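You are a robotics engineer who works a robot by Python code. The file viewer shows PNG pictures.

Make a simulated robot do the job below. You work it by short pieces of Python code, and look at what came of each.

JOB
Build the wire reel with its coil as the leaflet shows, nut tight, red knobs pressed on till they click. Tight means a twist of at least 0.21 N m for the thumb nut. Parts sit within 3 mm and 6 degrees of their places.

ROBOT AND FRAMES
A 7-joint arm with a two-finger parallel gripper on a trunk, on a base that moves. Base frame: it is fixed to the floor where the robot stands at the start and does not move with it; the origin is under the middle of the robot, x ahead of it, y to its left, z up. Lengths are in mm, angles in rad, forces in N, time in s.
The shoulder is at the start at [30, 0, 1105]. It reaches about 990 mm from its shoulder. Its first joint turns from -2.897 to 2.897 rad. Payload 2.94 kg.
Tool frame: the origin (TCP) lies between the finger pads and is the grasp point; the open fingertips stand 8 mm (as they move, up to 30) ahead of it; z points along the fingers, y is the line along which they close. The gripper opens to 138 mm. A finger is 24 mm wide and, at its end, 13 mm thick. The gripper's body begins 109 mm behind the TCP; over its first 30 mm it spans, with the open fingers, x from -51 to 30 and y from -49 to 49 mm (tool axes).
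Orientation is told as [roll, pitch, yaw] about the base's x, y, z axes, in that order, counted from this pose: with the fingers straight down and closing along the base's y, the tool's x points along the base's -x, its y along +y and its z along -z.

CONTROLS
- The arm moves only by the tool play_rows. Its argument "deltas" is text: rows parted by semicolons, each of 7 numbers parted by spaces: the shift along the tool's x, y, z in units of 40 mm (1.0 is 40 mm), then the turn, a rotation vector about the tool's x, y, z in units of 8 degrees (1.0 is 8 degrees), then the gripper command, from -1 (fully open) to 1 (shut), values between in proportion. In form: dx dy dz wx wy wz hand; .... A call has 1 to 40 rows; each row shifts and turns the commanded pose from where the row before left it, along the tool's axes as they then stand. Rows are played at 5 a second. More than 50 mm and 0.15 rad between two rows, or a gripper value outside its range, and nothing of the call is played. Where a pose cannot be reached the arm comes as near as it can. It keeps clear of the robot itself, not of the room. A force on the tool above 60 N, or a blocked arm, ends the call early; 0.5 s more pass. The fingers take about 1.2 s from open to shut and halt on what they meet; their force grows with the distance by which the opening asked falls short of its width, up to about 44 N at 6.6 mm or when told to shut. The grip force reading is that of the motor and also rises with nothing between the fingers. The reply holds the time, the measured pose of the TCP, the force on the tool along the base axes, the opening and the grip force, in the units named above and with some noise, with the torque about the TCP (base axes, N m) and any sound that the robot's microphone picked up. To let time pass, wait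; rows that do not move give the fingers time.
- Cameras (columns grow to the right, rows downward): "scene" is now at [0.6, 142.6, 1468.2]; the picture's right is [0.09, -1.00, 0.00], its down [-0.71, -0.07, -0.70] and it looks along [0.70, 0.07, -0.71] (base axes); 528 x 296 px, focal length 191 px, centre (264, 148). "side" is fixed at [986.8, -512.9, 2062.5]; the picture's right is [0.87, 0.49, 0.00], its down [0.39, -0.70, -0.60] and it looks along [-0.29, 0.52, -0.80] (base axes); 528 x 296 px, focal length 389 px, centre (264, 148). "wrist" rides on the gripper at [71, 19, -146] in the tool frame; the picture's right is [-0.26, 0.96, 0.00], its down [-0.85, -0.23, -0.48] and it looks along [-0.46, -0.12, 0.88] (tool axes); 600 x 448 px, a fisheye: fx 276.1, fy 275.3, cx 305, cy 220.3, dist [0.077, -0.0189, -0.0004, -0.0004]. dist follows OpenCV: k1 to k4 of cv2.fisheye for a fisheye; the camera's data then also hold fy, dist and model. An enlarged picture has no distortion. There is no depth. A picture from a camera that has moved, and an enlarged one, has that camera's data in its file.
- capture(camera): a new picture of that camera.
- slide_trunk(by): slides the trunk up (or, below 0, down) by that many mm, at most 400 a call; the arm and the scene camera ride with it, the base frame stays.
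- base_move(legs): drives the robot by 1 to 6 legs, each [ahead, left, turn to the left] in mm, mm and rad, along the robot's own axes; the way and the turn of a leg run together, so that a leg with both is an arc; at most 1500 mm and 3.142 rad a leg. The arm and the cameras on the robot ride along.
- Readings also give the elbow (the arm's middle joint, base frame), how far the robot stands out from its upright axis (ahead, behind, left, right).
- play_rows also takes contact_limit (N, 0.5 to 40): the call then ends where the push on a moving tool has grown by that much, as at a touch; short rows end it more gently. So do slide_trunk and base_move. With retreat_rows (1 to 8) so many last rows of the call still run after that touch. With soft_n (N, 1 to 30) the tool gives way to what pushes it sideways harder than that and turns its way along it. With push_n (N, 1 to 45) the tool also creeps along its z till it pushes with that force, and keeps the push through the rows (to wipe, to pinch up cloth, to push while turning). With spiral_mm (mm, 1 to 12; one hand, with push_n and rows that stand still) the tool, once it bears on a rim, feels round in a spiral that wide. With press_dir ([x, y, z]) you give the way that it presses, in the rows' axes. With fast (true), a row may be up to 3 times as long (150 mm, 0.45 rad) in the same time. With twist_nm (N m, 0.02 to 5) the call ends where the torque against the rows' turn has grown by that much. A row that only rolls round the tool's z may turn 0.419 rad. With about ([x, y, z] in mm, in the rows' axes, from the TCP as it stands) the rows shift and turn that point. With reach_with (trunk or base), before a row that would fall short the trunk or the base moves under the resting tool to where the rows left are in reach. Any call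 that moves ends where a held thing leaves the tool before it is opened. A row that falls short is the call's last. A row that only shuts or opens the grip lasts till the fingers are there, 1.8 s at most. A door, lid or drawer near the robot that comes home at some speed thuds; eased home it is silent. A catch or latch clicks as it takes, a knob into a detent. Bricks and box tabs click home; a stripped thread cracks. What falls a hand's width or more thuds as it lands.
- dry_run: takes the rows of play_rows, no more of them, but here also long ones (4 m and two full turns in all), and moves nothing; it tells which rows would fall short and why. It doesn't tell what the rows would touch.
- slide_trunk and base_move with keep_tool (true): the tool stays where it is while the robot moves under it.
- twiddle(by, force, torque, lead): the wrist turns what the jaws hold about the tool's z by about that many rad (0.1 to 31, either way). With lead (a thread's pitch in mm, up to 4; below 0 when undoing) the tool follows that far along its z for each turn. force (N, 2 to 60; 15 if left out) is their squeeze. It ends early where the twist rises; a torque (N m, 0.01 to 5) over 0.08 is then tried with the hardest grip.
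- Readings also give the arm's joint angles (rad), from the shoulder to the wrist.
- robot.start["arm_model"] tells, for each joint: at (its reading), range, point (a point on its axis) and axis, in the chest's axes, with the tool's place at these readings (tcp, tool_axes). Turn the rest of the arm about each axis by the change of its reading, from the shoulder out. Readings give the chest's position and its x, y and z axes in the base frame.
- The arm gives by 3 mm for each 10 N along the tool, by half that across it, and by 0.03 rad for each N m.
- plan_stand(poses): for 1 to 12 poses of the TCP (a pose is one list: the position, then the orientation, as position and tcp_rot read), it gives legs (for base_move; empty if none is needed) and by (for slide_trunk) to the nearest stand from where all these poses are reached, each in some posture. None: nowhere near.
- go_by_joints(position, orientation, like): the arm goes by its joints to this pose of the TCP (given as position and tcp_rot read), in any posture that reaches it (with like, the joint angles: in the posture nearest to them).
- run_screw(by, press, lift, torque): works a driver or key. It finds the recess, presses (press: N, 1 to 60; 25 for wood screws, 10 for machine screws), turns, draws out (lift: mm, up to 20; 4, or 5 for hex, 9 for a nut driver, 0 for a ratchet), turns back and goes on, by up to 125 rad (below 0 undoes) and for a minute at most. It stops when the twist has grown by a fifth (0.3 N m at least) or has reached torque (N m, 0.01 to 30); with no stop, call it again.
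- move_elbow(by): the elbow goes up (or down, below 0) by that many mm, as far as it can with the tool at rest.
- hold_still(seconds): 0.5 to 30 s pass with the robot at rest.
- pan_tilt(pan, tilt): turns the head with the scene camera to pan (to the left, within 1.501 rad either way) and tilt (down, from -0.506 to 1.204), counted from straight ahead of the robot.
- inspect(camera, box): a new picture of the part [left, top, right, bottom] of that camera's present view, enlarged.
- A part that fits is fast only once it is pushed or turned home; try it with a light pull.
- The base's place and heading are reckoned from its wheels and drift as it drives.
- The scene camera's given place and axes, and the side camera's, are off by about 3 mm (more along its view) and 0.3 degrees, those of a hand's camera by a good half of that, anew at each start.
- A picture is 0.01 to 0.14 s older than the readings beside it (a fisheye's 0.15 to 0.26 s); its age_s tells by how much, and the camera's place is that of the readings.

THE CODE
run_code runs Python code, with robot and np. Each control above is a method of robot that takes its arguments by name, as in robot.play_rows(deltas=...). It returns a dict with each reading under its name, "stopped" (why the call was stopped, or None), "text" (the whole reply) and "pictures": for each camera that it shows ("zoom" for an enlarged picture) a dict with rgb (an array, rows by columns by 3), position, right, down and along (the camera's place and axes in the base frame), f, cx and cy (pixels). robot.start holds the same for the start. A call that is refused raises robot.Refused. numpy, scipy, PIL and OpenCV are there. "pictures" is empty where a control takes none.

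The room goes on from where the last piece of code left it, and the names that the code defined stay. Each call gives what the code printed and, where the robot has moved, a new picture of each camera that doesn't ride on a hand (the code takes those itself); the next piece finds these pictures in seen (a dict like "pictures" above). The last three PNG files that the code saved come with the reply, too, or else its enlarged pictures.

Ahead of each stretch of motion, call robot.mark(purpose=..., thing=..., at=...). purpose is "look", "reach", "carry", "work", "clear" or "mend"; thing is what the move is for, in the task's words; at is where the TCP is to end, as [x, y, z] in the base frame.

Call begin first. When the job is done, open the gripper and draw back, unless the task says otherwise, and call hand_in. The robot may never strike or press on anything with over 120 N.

Request:
begin()

```text
The code runs in /workdir/runs/start0.
clock: 0.0
position: [347.2, -64.0, 1213.5]
tcp_rot: [-0.002, 0.001, -0.001]
contact_force: [0.2, 0.5, 1.0]
torque: [-0.01, 0.0, 0.0]
finger_gap: 137.8
grasp_force: 0.0
joint angles: [-0.501, -0.209, -0.578, 1.78, -0.113, 1.538, -0.063]
elbow: [-3.7, -41.1, 1463.0]
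trunk travel left (down, up): [-325.0, 129.0]
robot x, y, heading: [2.4, -0.8, -0.004]
stands out: [399.0, 283.0, 283.0, 283.0]
chest position: [0.2, 0.0, 1105.5]
chest axes: [[1.0, 0.0, 0.0], [0.0, 1.0, 0.0], [0.0, 0.0, 1.0]]
head pan, tilt: [0.093, 0.794]
at 0 s; pictures: scene, side
```

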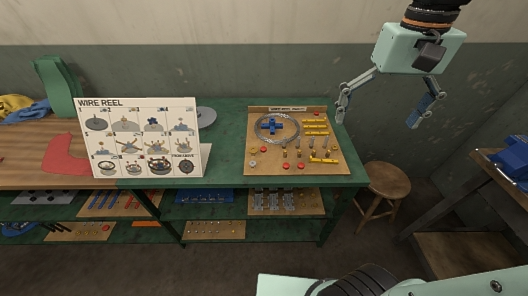

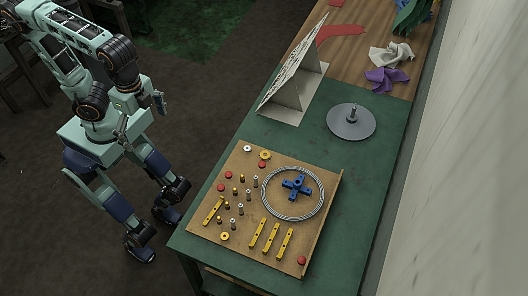

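```python
from PIL import Image
import os
print(os.getcwd())
print(robot.start.keys())
print(robot.start['arm_model'])
def save(p,name,scale=1):
    im=Image.fromarray(np.asarray(p['rgb']).astype('uint8'))
    if scale!=1: im=im.resize((int(im.width*scale),int(im.height*scale)),Image.LANCZOS)
    im.save(name)
r=robot.inspect(camera='scene',box=[70,90,220,185])
print(r['text'])
z=r['pictures']['zoom']; print({k:v for k,v in z.items() if k!='rgb'}, z['rgb'].shape)
save(z,'a.png')
r=robot.inspect(camera='scene',box=[235,100,360,182])
save(r['pictures']['zoom'],'b.png')
r=robot.inspect(camera='side',box=[175,130,355,290])
save(r['pictures']['zoom'],'c.png')
```

```text
/workdir/runs/start0
dict_keys(['stopped', 'text', 'clock', 'position', 'tcp_rot', 'contact_force', 'torque', 'finger_gap', 'grasp_force', 'joint angles', 'elbow', 'trunk travel left (down, up)', 'robot x, y, heading', 'stands out', 'chest position', 'chest axes', 'head pan, tilt', 'pictures', 'arm_model'])
{'at': [-0.50091, -0.20909, -0.5777, 1.77989, -0.11362, 1.53816, -0.06283], 'range': [[-2.86234, 2.86234], [-1.46608, 2.05949], [-2.56563, 2.56563], [0.03491, 2.56563], [-2.86234, 2.86234], [-2.00713, 2.00713], [-3.00197, 3.00197]], 'point': [[30.0, 0.0, -140.0], [30.0, 0.0, 0.0], [10.3, -10.8, 105.6], [-2.0, -38.8, 358.1], [110.6, -49.8, 388.4], [348.0, -64.8, 380.5], [348.0, -64.8, 310.5]], 'axis': [[0.0, 0.0, -1.0], [-0.4801, 0.8772, 0.0], [-0.1821, -0.0997, 0.9782], [0.0663, 0.9913, 0.1134], [0.9975, -0.063, -0.0329], [0.063, 0.998, 0.0], [-0.0002, 0.0, -1.0]], 'slides': [False, False, False, False, False, False, False], 'tcp': [347.9, -64.8, 108.5], 'tool_axes': [[-1.0, 0.0001, 0.0002], [0.0001, 1.0, 0.0], [-0.0002, 0.0, -1.0]]}
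3.12 times; it has an f, cx and cy of its own
{'position': array([6.0000e-01, 1.4260e+02, 1.4682e+03]), 'right': array([ 0.0932, -0.9956,  0.    ]), 'down': array([-0.7097, -0.0664, -0.7014]), 'along': array([ 0.6983,  0.0654, -0.7128]), 'f': 595.6, 'cx': 634.8, 'cy': 180.7, 'age_s': 0.017} (296, 528, 3)
at 0 s; pictures: a.png, b.png, c.png
```

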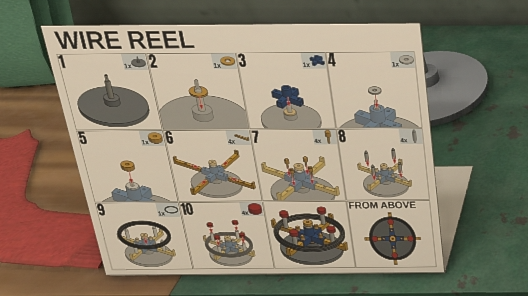

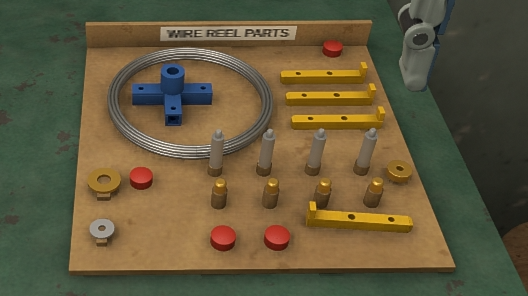

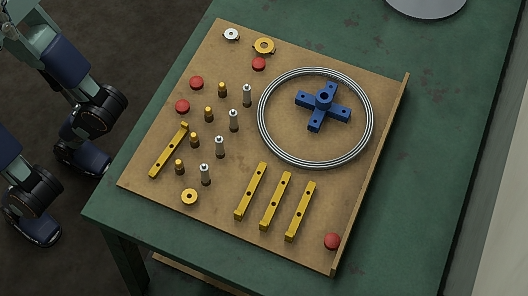

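```python
def zoom(cam,box,name=None,scale=2):
    r=robot.inspect(camera=cam,box=box)
    z=r['pictures']['zoom']
    if name: save(z,name,scale)
    return z
zoom('scene',[76,103,142,134],'a.png')
zoom('scene',[136,103,202,134],'b.png')
zoom('scene',[80,127,146,158],'c.png')
```

```text
at 0 s; pictures: a.png, b.png, c.png
```

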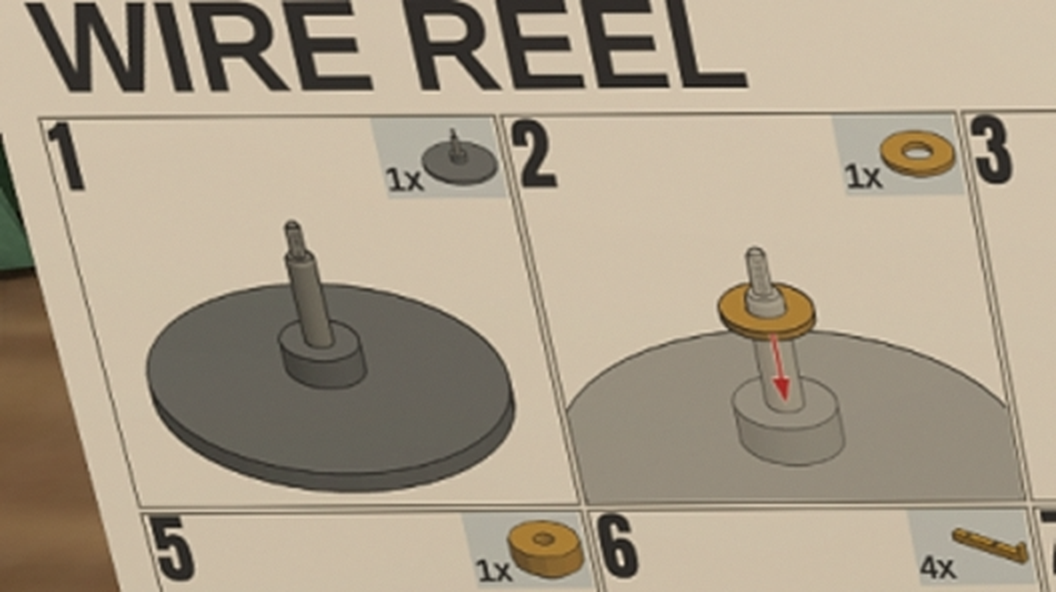

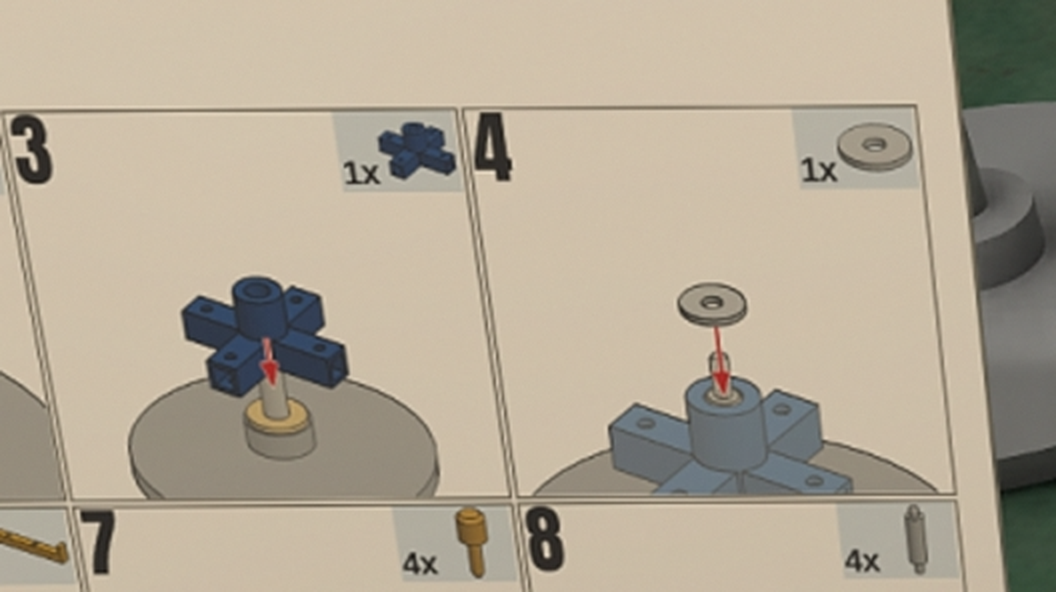

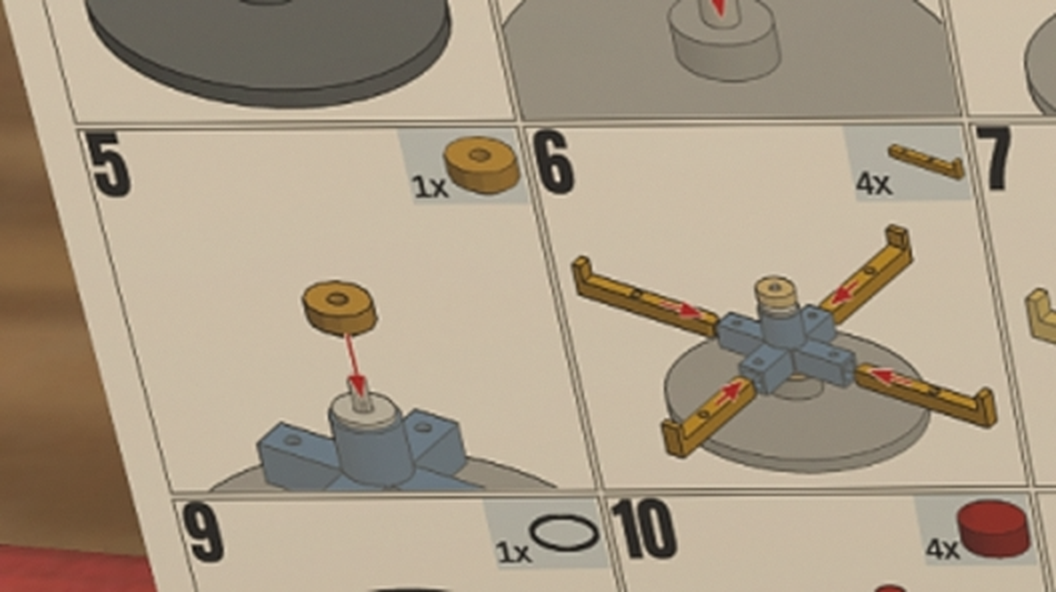

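```python
zoom('scene',[138,127,204,158],'a.png')
zoom('scene',[86,150,150,180],'b.png')
zoom('scene',[142,150,206,180],'c.png')
```

```text
at 0 s; pictures: a.png, b.png, c.png
```

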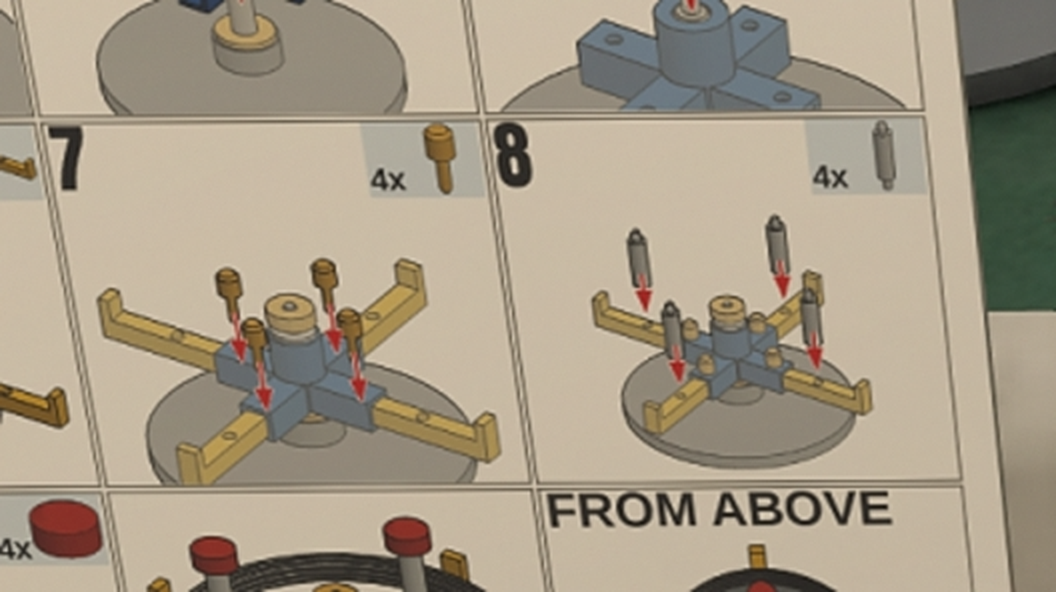

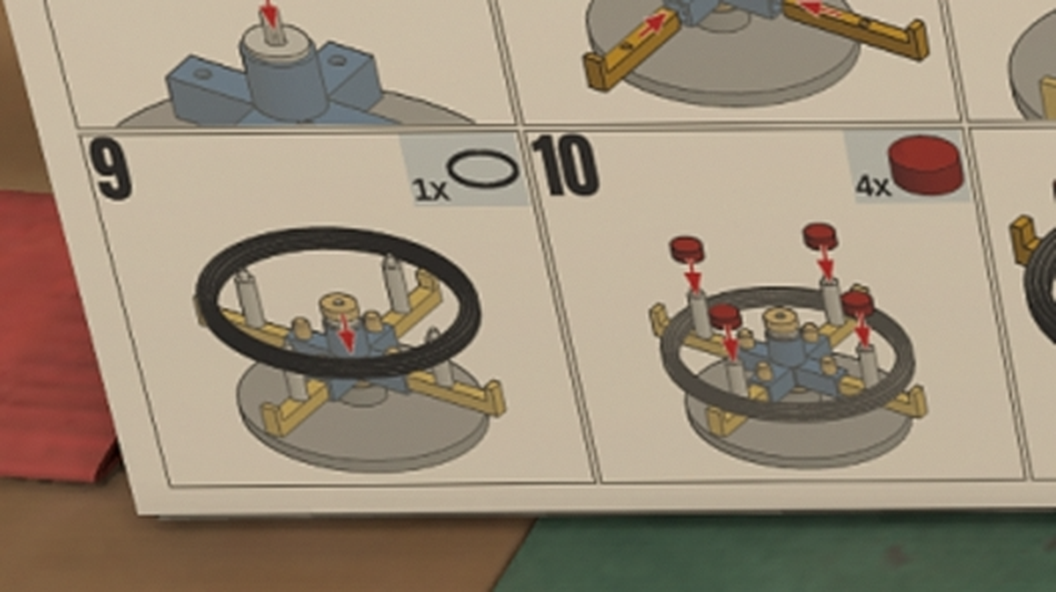

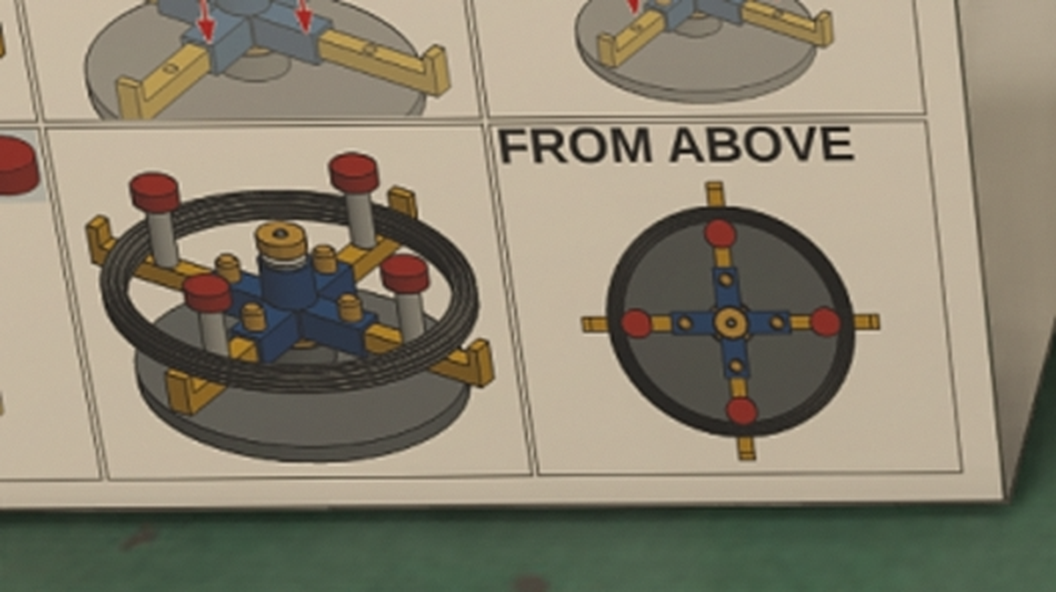

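```python
Z={}
Z['s_base']=zoom('side',[310,95,398,145],'a.png')
Z['s_hub']=zoom('side',[252,165,340,215],'b.png')
Z['s_wash']=zoom('side',[212,138,300,188],'c.png')
for k,z in Z.items(): print(k,{a:b for a,b in z.items() if a!='rgb'})
```

```text
s_base {'position': array([ 986.8, -512.9, 2062.5]), 'right': array([0.871 , 0.4913, 0.    ]), 'down': array([ 0.3934, -0.6973, -0.5992]), 'along': array([-0.2944,  0.5219, -0.8006]), 'f': 2304.4, 'cx': -268.8, 'cy': 313.8, 'age_s': 0.074}
s_hub {'position': array([ 986.8, -512.9, 2062.5]), 'right': array([0.871 , 0.4913, 0.    ]), 'down': array([ 0.3934, -0.6973, -0.5992]), 'along': array([-0.2944,  0.5219, -0.8006]), 'f': 2304.4, 'cx': 74.6, 'cy': -100.6, 'age_s': 0.074}
s_wash {'position': array([ 986.8, -512.9, 2062.5]), 'right': array([0.871 , 0.4913, 0.    ]), 'down': array([ 0.3934, -0.6973, -0.5992]), 'along': array([-0.2944,  0.5219, -0.8006]), 'f': 2304.4, 'cx': 311.4, 'cy': 59.2, 'age_s': 0.074}
at 0 s; pictures: a.png, b.png, c.png
```

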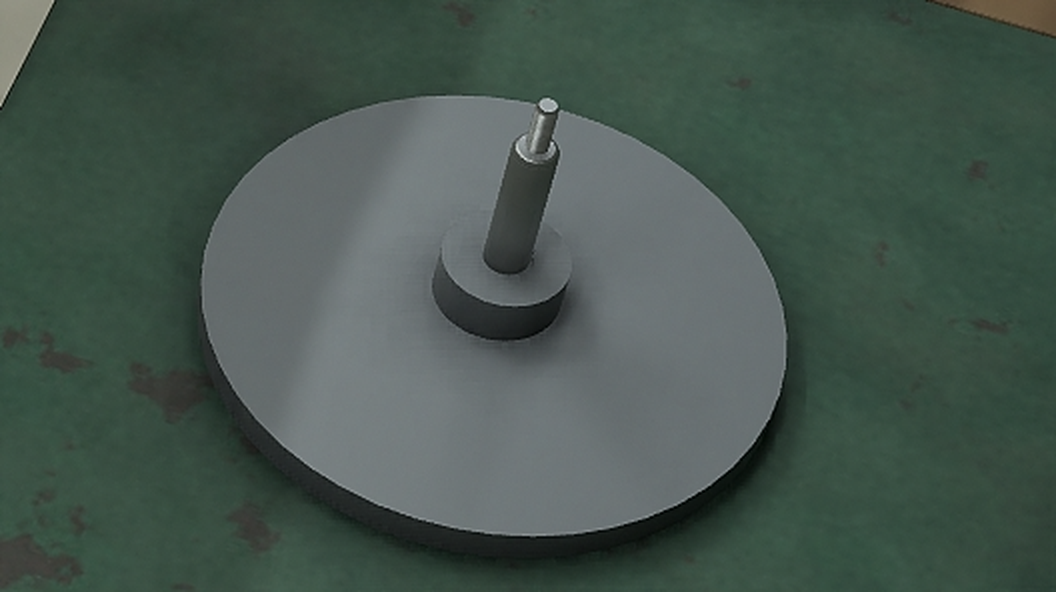

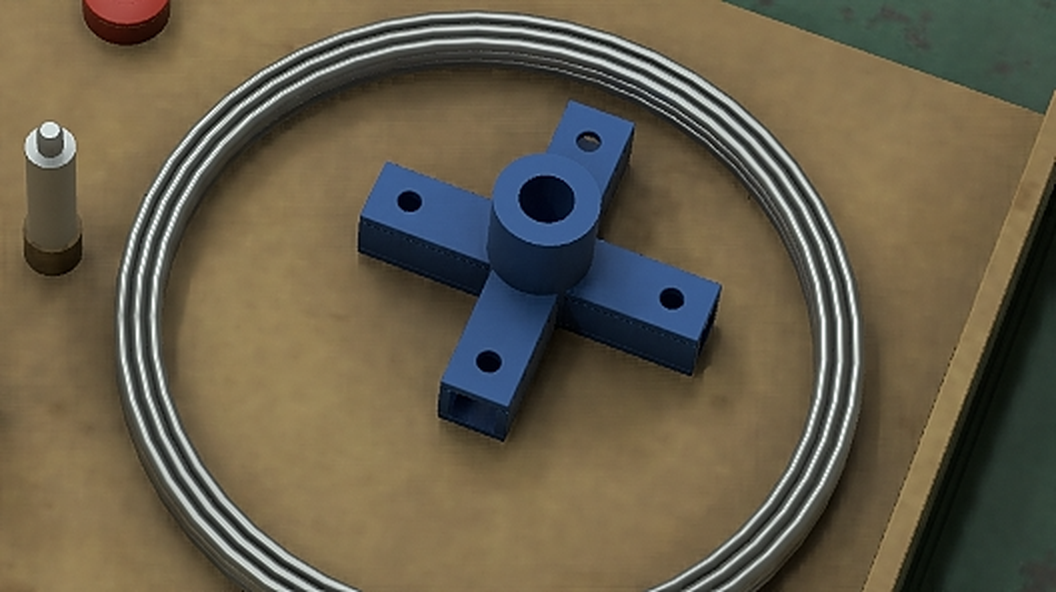

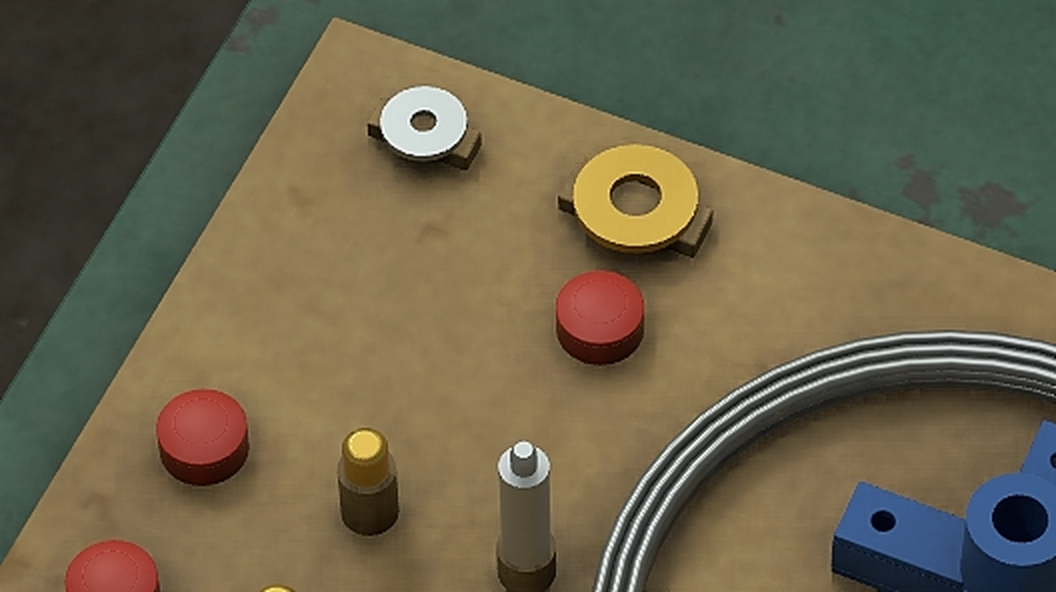

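```python
Z['s_pins']=zoom('side',[190,170,278,220],'a.png')
Z['s_nut']=zoom('side',[185,198,273,248],'b.png')
Z['s_arms']=zoom('side',[232,215,320,268],'c.png')
```

```text
at 0 s; pictures: a.png, b.png, c.png
```

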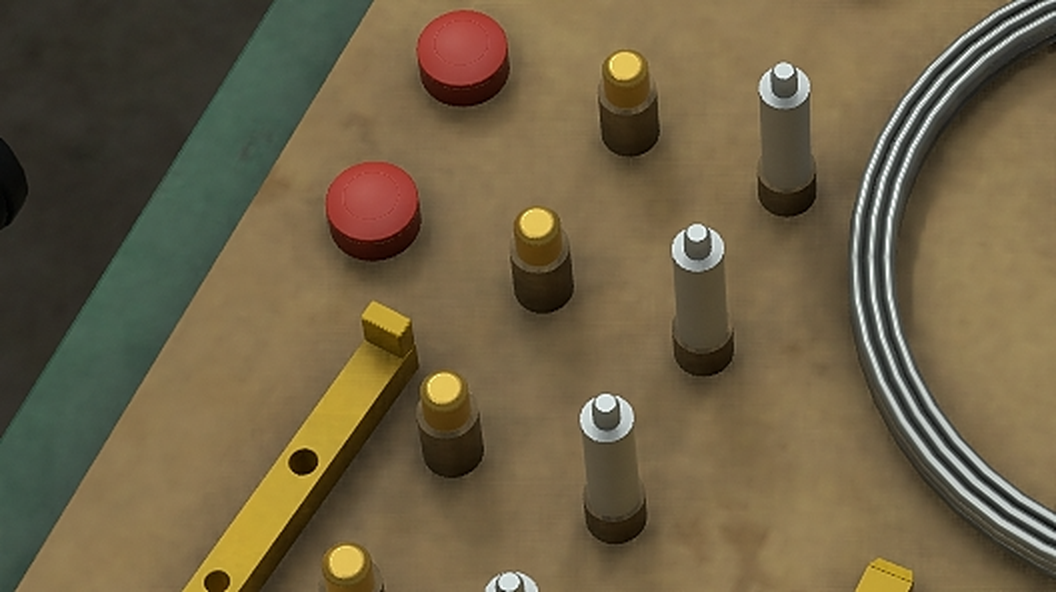

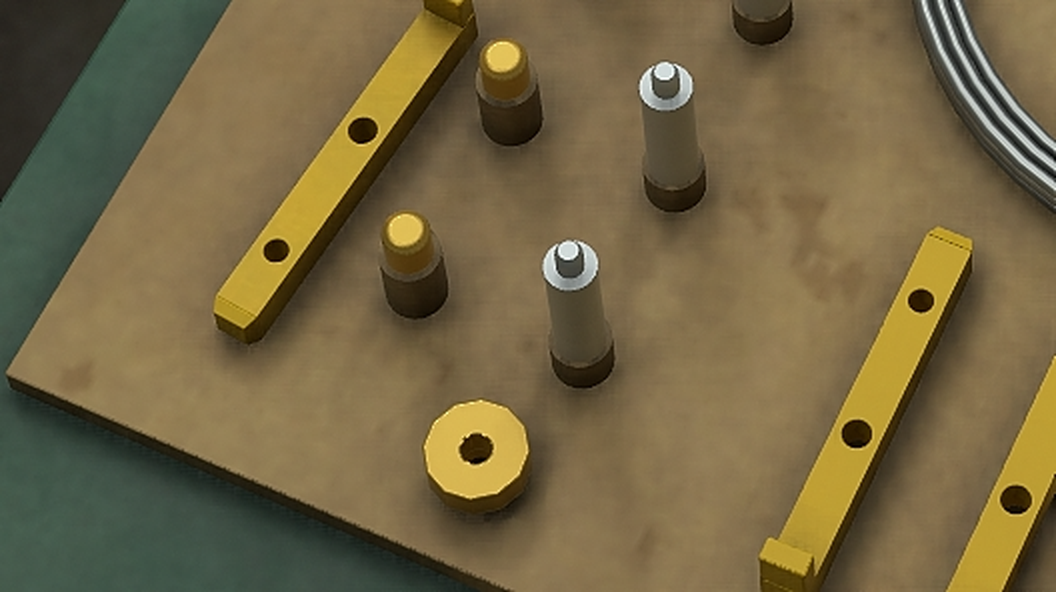

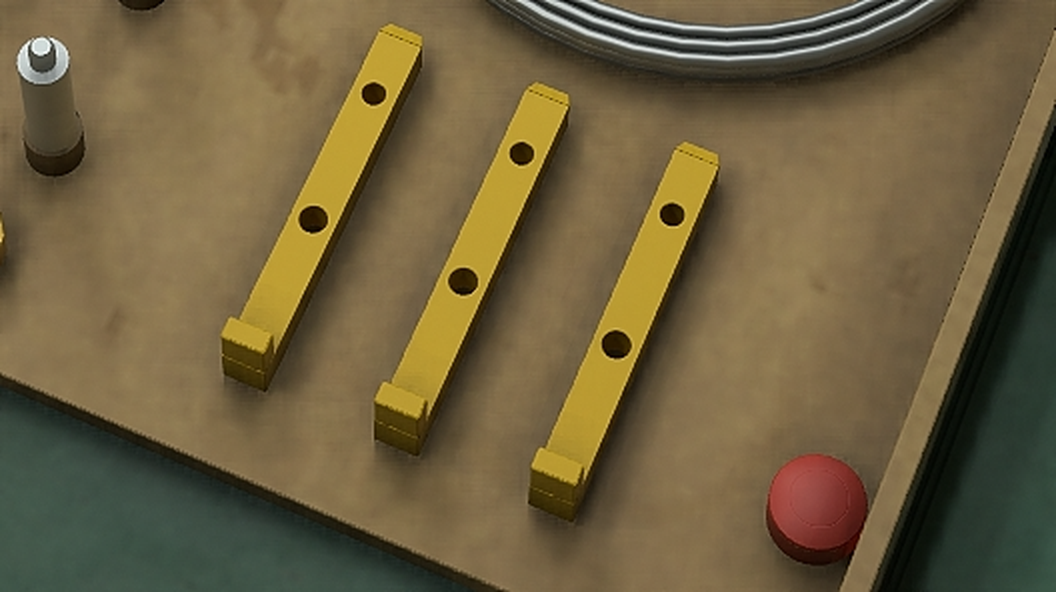

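```python
Z['c_hub']=zoom('scene',[245,108,315,148],'a.png')
Z['c_wash']=zoom('scene',[240,138,310,178],'b.png')
Z['c_nut']=zoom('scene',[280,132,350,172],'c.png')
```

```text
at 0 s; pictures: a.png, b.png, c.png
```

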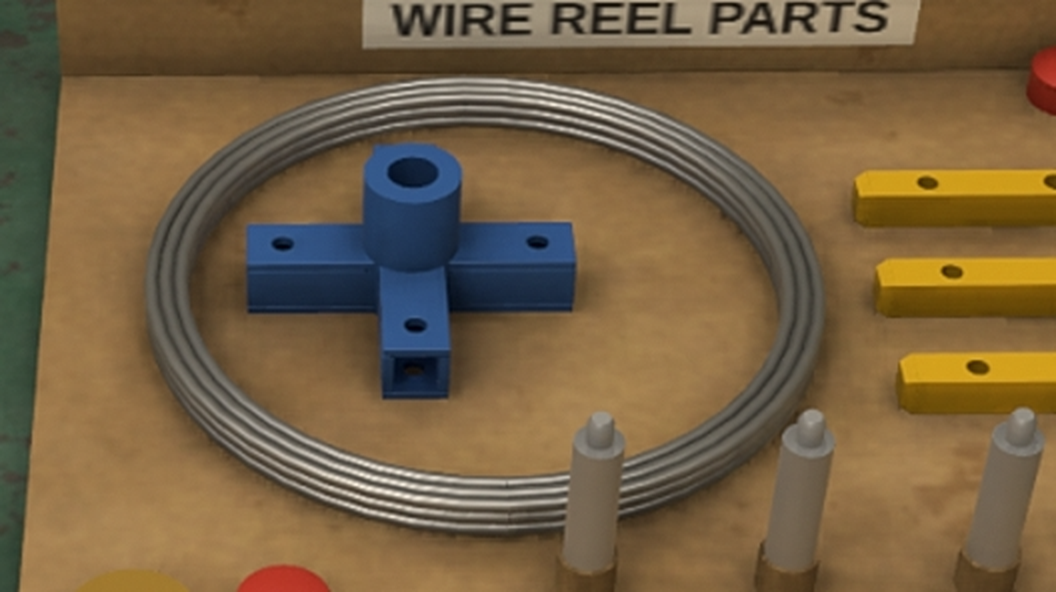

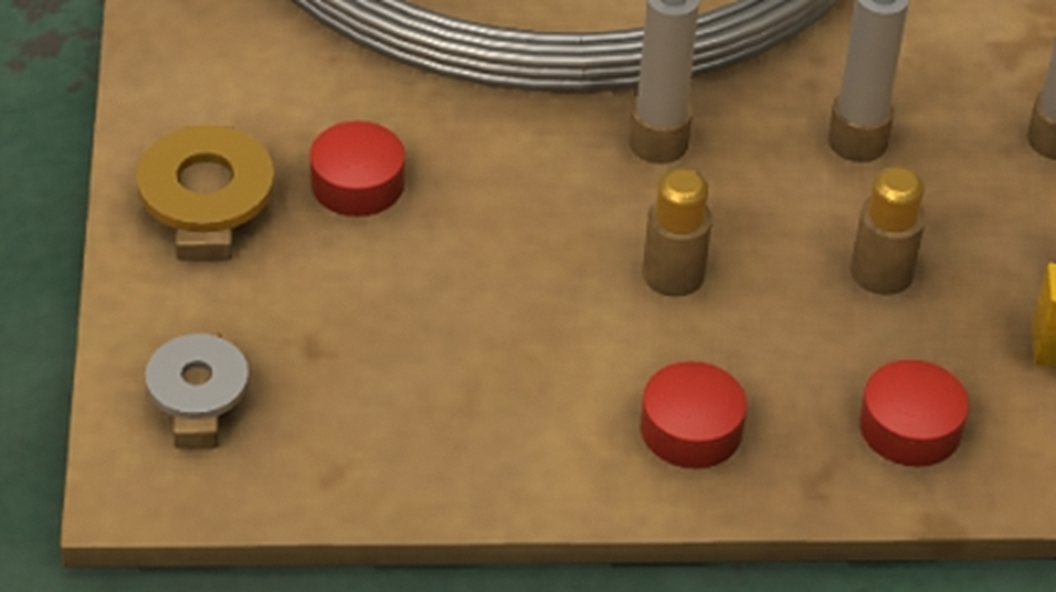

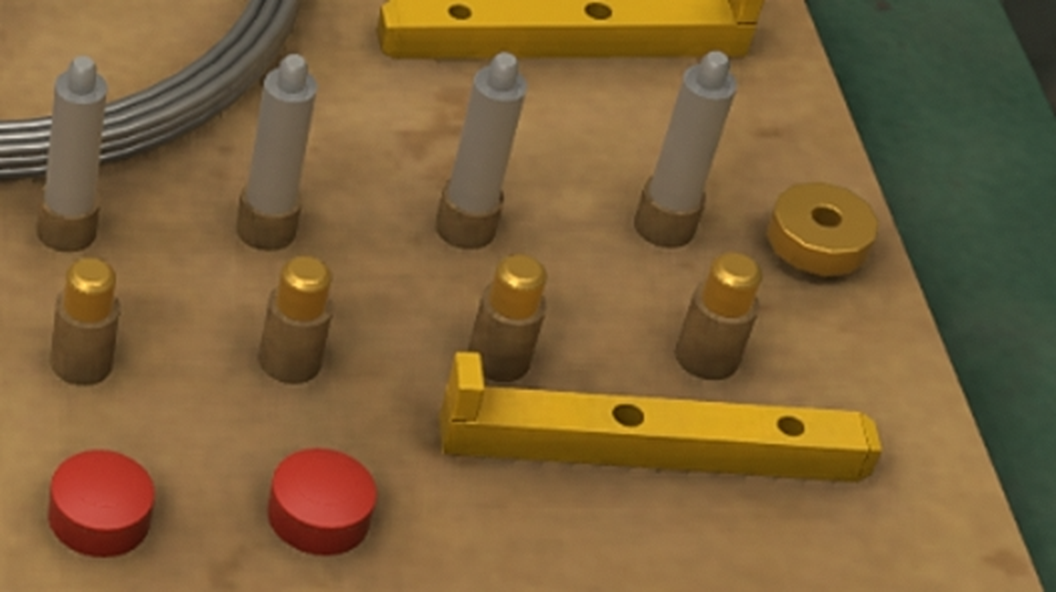

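```python
Z['c_arms']=zoom('scene',[280,105,350,145],'a.png')
Z['c_base']=zoom('scene',[170,95,240,135],'b.png')
r=robot.capture(camera='wrist'); w=r['pictures']['wrist']; print({a:b for a,b in w.items() if a!='rgb'}); save(w,'c.png',1.6)
Z['w0']=w
```

```text
{'position': array([ 276. ,  -46.3, 1360.2]), 'right': array([0.2616, 0.9651, 0.0018]), 'down': array([ 0.8485, -0.2309,  0.476 ]), 'along': array([ 0.4599, -0.1229, -0.8795]), 'f': 276.1, 'cx': 305.0, 'cy': 220.3, 'fy': 275.3, 'dist': array([ 0.077 , -0.0189, -0.0004, -0.0004]), 'model': 'fisheye', 'age_s': 0.23}
at 0 s; pictures: a.png, b.png, c.png
```

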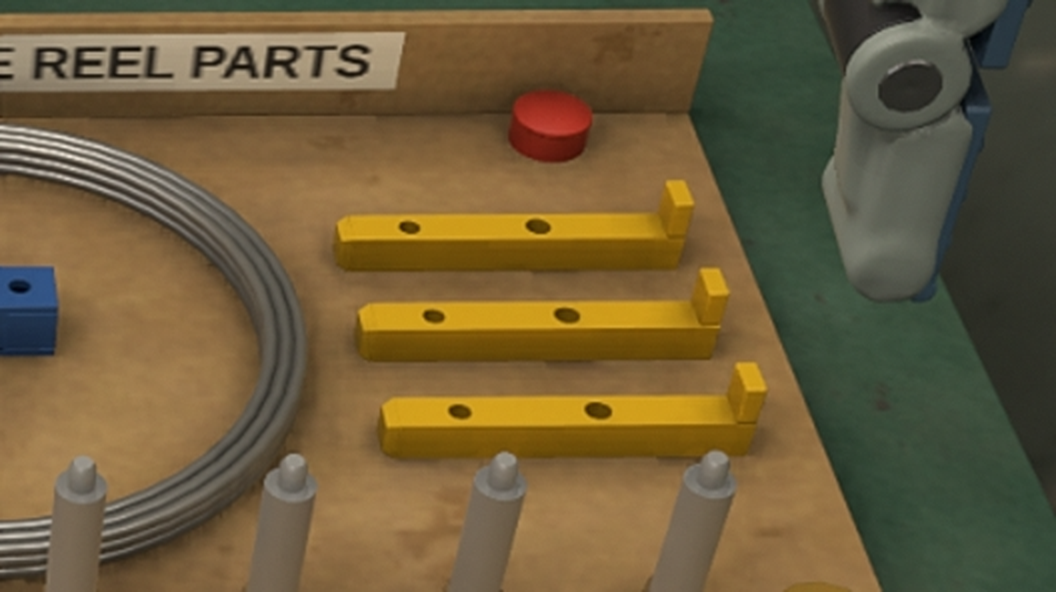

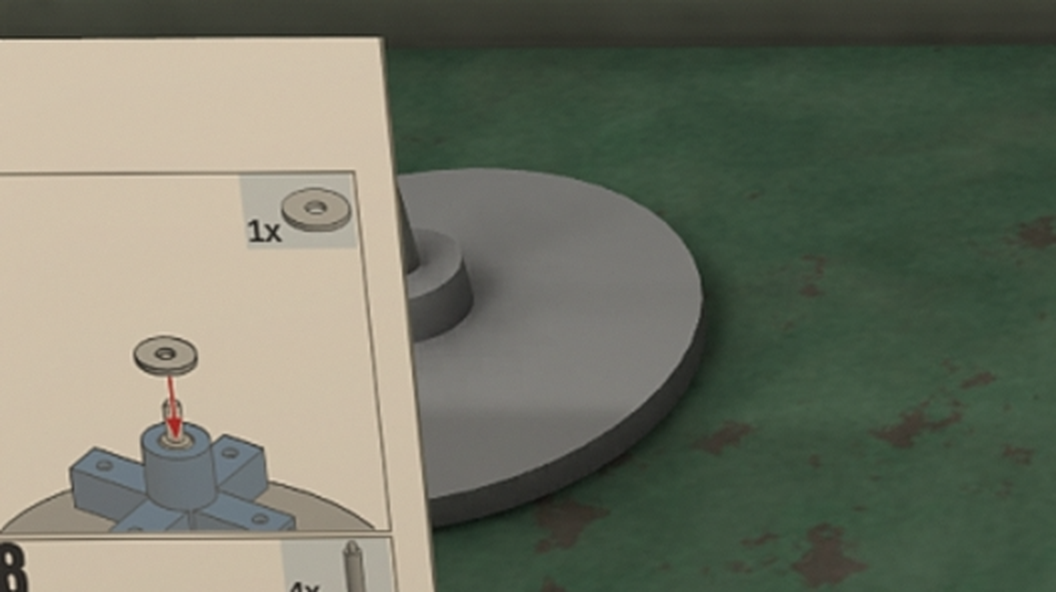

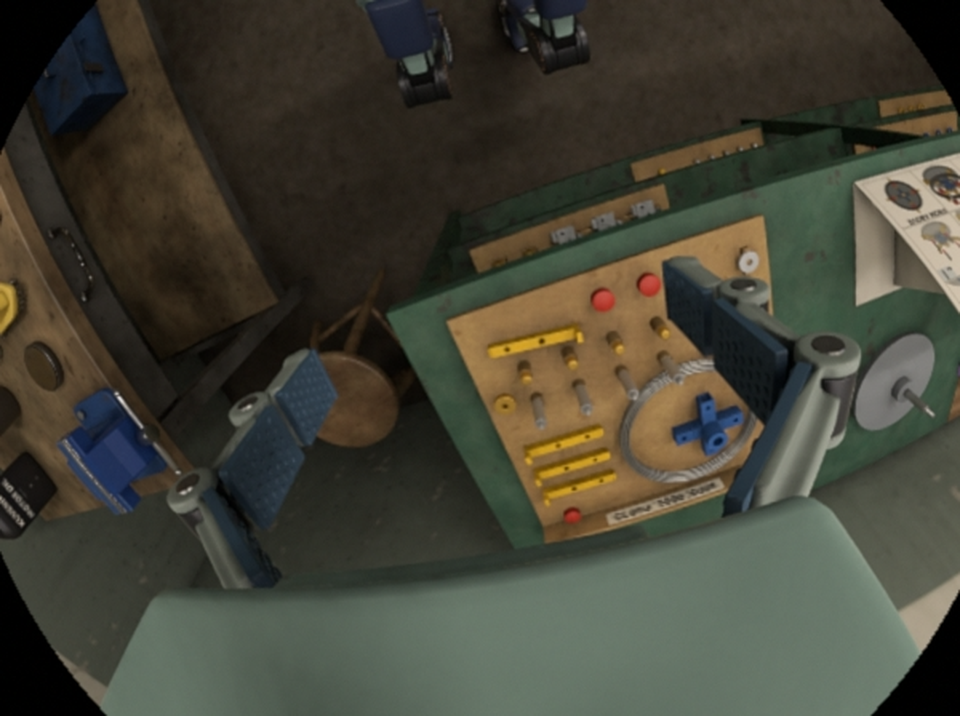

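```python
import cv2
from scipy.spatial.transform import Rotation as Rot
from scipy.optimize import least_squares
np.set_printoptions(precision=2,suppress=True,linewidth=150)
def ray(p,u,v,s=2):
    u=u/s; v=v/s
    if p.get('model')=='fisheye':
        K=np.array([[p['f'],0,p['cx']],[0,p['fy'],p['cy']],[0,0,1.]])
        x,y=cv2.fisheye.undistortPoints(np.array([[[u,v]]],float),K,np.array(p['dist'],float))[0,0]
    else:
        x=(u-p['cx'])/p['f']; y=(v-p['cy'])/p['f']
    d=np.array(p['along'])+x*np.array(p['right'])+y*np.array(p['down'])
    return np.array(p['position'],float),d/np.linalg.norm(d)
def proj(p,X,s=2):
    X=np.atleast_2d(X)-p['position']
    c=np.stack([X@p['right'],X@p['down'],X@p['along']],1)
    if p.get('model')=='fisheye':
        r=np.hypot(c[:,0],c[:,1]); th=np.arctan2(r,c[:,2]); k=p['dist']
        td=th*(1+k[0]*th**2+k[1]*th**4+k[2]*th**6+k[3]*th**8)
        o=np.stack([p['f']*td*c[:,0]/r+p['cx'],p['fy']*td*c[:,1]/r+p['cy']],1)
    else:
        o=np.stack([p['f']*c[:,0]/c[:,2]+p['cx'],p['f']*c[:,1]/c[:,2]+p['cy']],1)
    return o*s
def tri(*rays):
    A=np.zeros((3,3));b=np.zeros(3)
    for o,d in rays:
        M=np.eye(3)-np.outer(d,d);A+=M;b+=M@o
    X=np.linalg.solve(A,b)
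    return X,[round(float(np.linalg.norm(np.cross(X-o,d))),2) for o,d in rays]
def onz(r,z):
    o,d=r; return o+d*(z-o[2])/d[2]
C={
'swash':(('s_wash',423,121),('c_wash',197,373)),
'bwash':(('s_wash',636,194),('c_wash',205,173)),
'kA':(('s_wash',600,303),('c_wash',358,152)),
'kB':(('s_wash',203,423),('c_wash',694,400)),
'kC':(('s_pins',373,196),('c_wash',915,399)),
'kD':(('s_arms',819,496),('c_arms',552,111)),
'hub':(('s_hub',546,198),('c_hub',412,171)),
'hubL':(('s_hub',588,141),('c_hub',282,243)),
'hubR':(('s_hub',488,361),('c_hub',537,242)),
'hubF':(('s_hub',409,201),('c_hub',415,325)),
'pin1':(('s_pins',625,65),('c_nut',90,270)),
'pin2':(('s_pins',537,223),('c_nut',305,268)),
'pin3':(('s_pins',444,388),('c_nut',520,267)),
'pin4':(('s_nut',405,230),('c_nut',735,265)),
'post1':(('s_pins',784,70),('c_nut',82,64)),
'post2':(('s_pins',697,233),('c_nut',294,62)),
'post3':(('s_pins',606,403),('c_nut',505,60)),
'post4':(('s_nut',569,250),('c_nut',716,59)),
'nut':(('s_nut',476,448),('c_nut',826,216)),
'aDo':(('s_nut',362,129),('c_nut',628,414)),
'aDi':(('s_nut',276,250),('c_nut',790,426)),
'a1i':(('s_arms',373,94),('c_arms',460,411)),
'a1o':(('s_arms',313,218),('c_arms',598,410)),
'a2i':(('s_arms',521,153),('c_arms',433,316)),
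'a2o':(('s_arms',462,281),('c_arms',567,315)),
'a3i':(('s_arms',672,214),('c_arms',409,227)),
'a3o':(('s_arms',616,344),('c_arms',538,226)),
'trayFL':(('s_wash',335,18),('c_wash',62,546)),
}
P0={}
for k,obs in C.items():
    X,e=tri(*[ray(Z[a],u,v) for a,u,v in obs]); P0[k]=X; print(k,X,e)
```

```text
swash [493.44 233.35 871.27] [2.08, 2.08]
bwash [568.   241.04 872.58] [2.12, 2.12]
kA [579.39 197.43 874.19] [1.81, 1.81]
kB [495.14  98.37 873.62] [1.31, 1.31]
kC [500.89  38.93 873.97] [1.15, 1.15]
kD [869.52 -58.7  875.54] [2.03, 2.03]
hub [737.16 170.2  911.7 ] [2.72, 2.72]
hubL [732.82 211.94 882.54] [2.78, 2.78]
hubR [741.15 128.41 882.8 ] [2.52, 2.52]
hubF [695.45 165.92 882.56] [2.44, 2.44]
pin1 [552.   103.77 899.03] [2.16, 2.16]
pin2 [558.28  44.12 899.18] [2.13, 2.13]
pin3 [564.22 -15.48 899.35] [1.99, 1.99]
pin4 [570.21 -75.14 899.8 ] [1.97, 1.97]
post1 [604.34 109.29 928.81] [2.06, 2.06]
post2 [610.6   49.34 929.08] [2.01, 2.01]
post3 [616.75 -10.28 929.48] [1.88, 1.88]
post4 [622.65 -69.84 929.75] [1.66, 1.66]
nut [ 615.58 -112.85  877.71] [1.6, 1.6]
aDo [533.11 -46.02 876.31] [1.52, 1.52]
aDi [533.15 -89.93 876.05] [1.41, 1.41]
a1i [699.75 -13.26 876.12] [2.17, 2.17]
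a1o [704.07 -56.71 876.54] [1.9, 1.9]
a2i [747.17  -8.13 876.04] [2.3, 2.3]
a2o [751.48 -52.06 876.41] [2.2, 2.2]
a3i [794.83  -3.34 876.09] [2.36, 2.36]
a3o [799.21 -47.12 876.44] [2.22, 2.22]
trayFL [441.06 262.96 859.22] [1.9, 1.9]
at 0 s; pictures: none, as the robot has not moved
```

```python
Z['s_leaf']=zoom('side',[220,0,440,140],'a.png')
Z['c_leaf']=zoom('scene',[60,80,260,200],'b.png')
Z['s_rob']=zoom('side',[0,60,300,296],'c.png')
# base
p=Z['s_base']
for z in [854,866,868]:
    print(z,onz(ray(p,494,315),z))
# spindle as vertical line
for zb in [884,886,888]:
    B=onz(ray(p,506,257),zb)
    for nm,uv in [('shoulder',(536,148)),('top',(547,105))]:
        X,e=tri(ray(p,*uv),(B,np.array([0,0,1.])))
        print(zb,B,nm,X,e)
```

```text
854 [786.23 567.12 854.  ]
866 [788.23 556.4  866.  ]
868 [788.56 554.61 868.  ]
884 [785.05 566.61 884.  ] shoulder [785.08 566.62 938.3 ] [0.03, 0.03]
884 [785.05 566.61 884.  ] top [784.97 566.6  958.81] [0.08, 0.08]
886 [785.39 564.78 886.  ] shoulder [785.43 564.79 940.21] [0.03, 0.03]
886 [785.39 564.78 886.  ] top [785.31 564.77 960.68] [0.08, 0.08]
888 [785.74 562.95 888.  ] shoulder [785.77 562.96 942.11] [0.03, 0.03]
888 [785.74 562.95 888.  ] top [785.65 562.93 962.56] [0.08, 0.08]
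at 0 s; pictures: a.png, b.png, c.png
```

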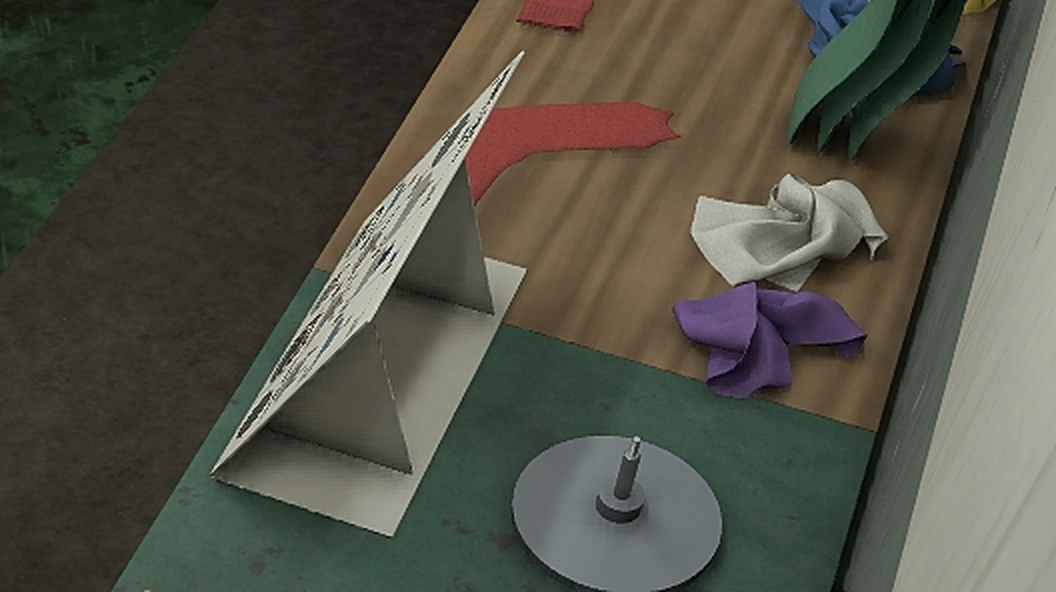

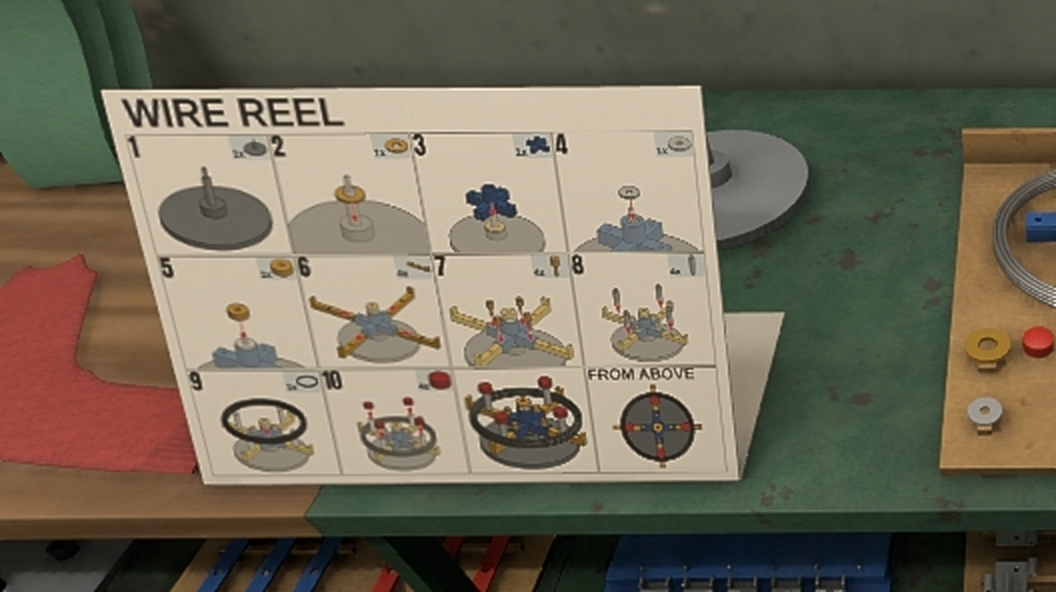

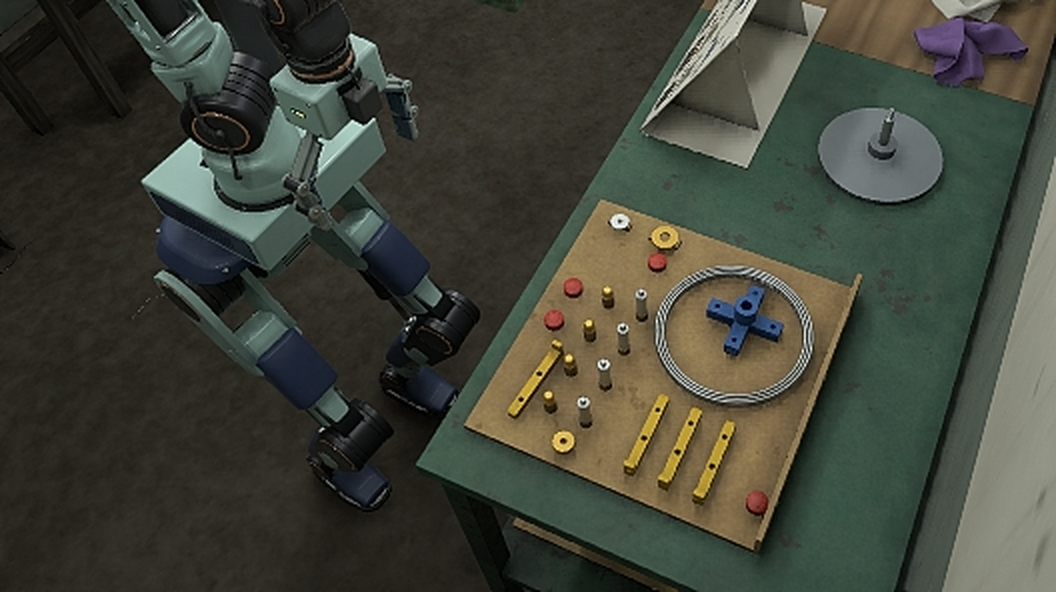

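```python
for nm,a,b in [('TR',(373,322),(701,86)),('TL',(522,52),(102,90)),('BR',(211,474),(739,480)),('footR',(392,537),(784,312)),('edge',(314,268),(306,518))]:
    print(nm,tri(ray(Z['s_leaf'],*a),ray(Z['c_leaf'],*b)))
print('corner',onz(ray(Z['s_rob'],416,464),854))
print('back',onz(ray(Z['s_leaf'],877,432),854),onz(ray(Z['s_rob'],897,590),854))
print('feet',onz(ray(Z['s_rob'],385,503),0),onz(ray(Z['s_rob'],458,405),0),'knee',onz(ray(Z['s_rob'],395,440),400))
print('trayback',onz(ray(Z['s_rob'],757,548),900),onz(ray(Z['s_rob'],860,275),900))
def ps(pts,yaw=0):
    return robot.plan_stand(poses=[[*p,0,0,yaw] for p in pts])
for pts in [[[785,565,900],[785,565,1050],[568,241,900],[737,170,920],[493,233,900],[615,-113,900]],
            [[785,565,900],[785,565,1050],[568,241,900],[737,170,920],[493,233,900],[615,-113,900],[799,-47,900],[869,-58,900],[880,565,900],[785,665,900]]]:
    r=ps(pts); print(r['text'] if isinstance(r,dict) else r)
```

```text
TR (array([ 571.49,  436.79, 1113.16]), [2.59, 2.59])
TL (array([ 524.22,  851.27, 1113.82]), [4.11, 4.11])
BR (array([418.26, 420.7 , 854.58]), [1.6, 1.6])
footR (array([609.1 , 438.7 , 853.17]), [2.95, 2.95])
edge (array([358.46, 748.64, 844.69]), [1.95, 1.95])
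corner [ 457.47 -227.48  854.  ]
back [972.89 797.23 854.  ] [1061.87  -70.08  854.  ]
feet [  80.33 -129.78    0.  ] [ 78.53 136.35   0.  ] knee [ 196.66 -102.38  400.  ]
trayback [ 896.25 -122.93  900.  ] [852.81 299.48 900.  ]
legs: None
by: None
legs: None
by: None
at 0 s; pictures: scene, side
```

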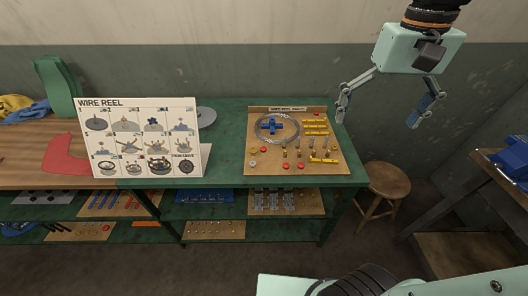

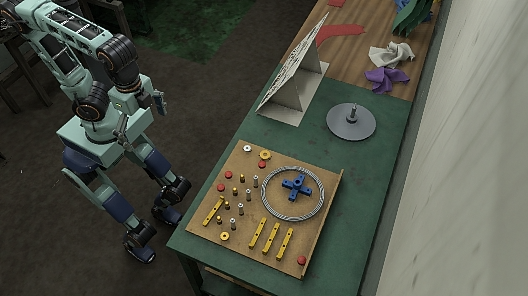

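```python
import time
t0=time.time()
rs=[robot.capture(camera='wrist') for i in range(12)]
print(time.time()-t0, rs[0].keys(), rs[0]['text'])
print(np.array([r['pictures']['wrist']['position'] for r in rs]))
np.set_printoptions(precision=4)
print(np.array([r['pictures']['wrist']['along'] for r in rs])[:4])
if 'position' in rs[0]: print(np.array([r['position']+r['tcp_rot'] if isinstance(r['position'],list) else np.r_[r['position'],r['tcp_rot']] for r in rs]))
np.set_printoptions(precision=2)
Z['w0a']=zoom('wrist',[290,180,420,290],'a.png')
Z['w0b']=zoom('wrist',[380,200,500,320],'b.png')
print({a:b for a,b in Z['w0a'].items() if a!='rgb'},Z['w0a']['rgb'].shape)
Z['s_leg']=zoom('side',[140,200,310,296],'c.png')
```

```text
12.33493185043335 dict_keys(['stopped', 'text', 'taken', 'pictures']) taken
[[ 276.   -46.3 1360.2]
 [ 276.   -46.3 1360.2]
 [ 276.   -46.3 1360.2]
 [ 276.   -46.3 1360.2]
 [ 276.   -46.3 1360.2]
 [ 276.   -46.3 1360.2]
 [ 276.   -46.3 1360.2]
 [ 276.   -46.3 1360.2]
 [ 276.   -46.3 1360.2]
 [ 276.   -46.3 1360.2]
 [ 276.   -46.3 1360.2]
 [ 276.   -46.3 1360.2]]
[[ 0.4599 -0.1229 -0.8795]
 [ 0.4599 -0.1229 -0.8795]
 [ 0.4599 -0.1229 -0.8795]
 [ 0.4599 -0.1229 -0.8795]]
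{'position': array([ 276. ,  -46.3, 1360.2]), 'right': array([0.26, 0.97, 0.  ]), 'down': array([ 0.85, -0.23,  0.48]), 'along': array([ 0.46, -0.12, -0.88]), 'f': 1201.2, 'cx': 66.4, 'cy': 230.3, 'age_s': 0.23} (600, 600, 3)
at 0 s; pictures: a.png, b.png, c.png
```

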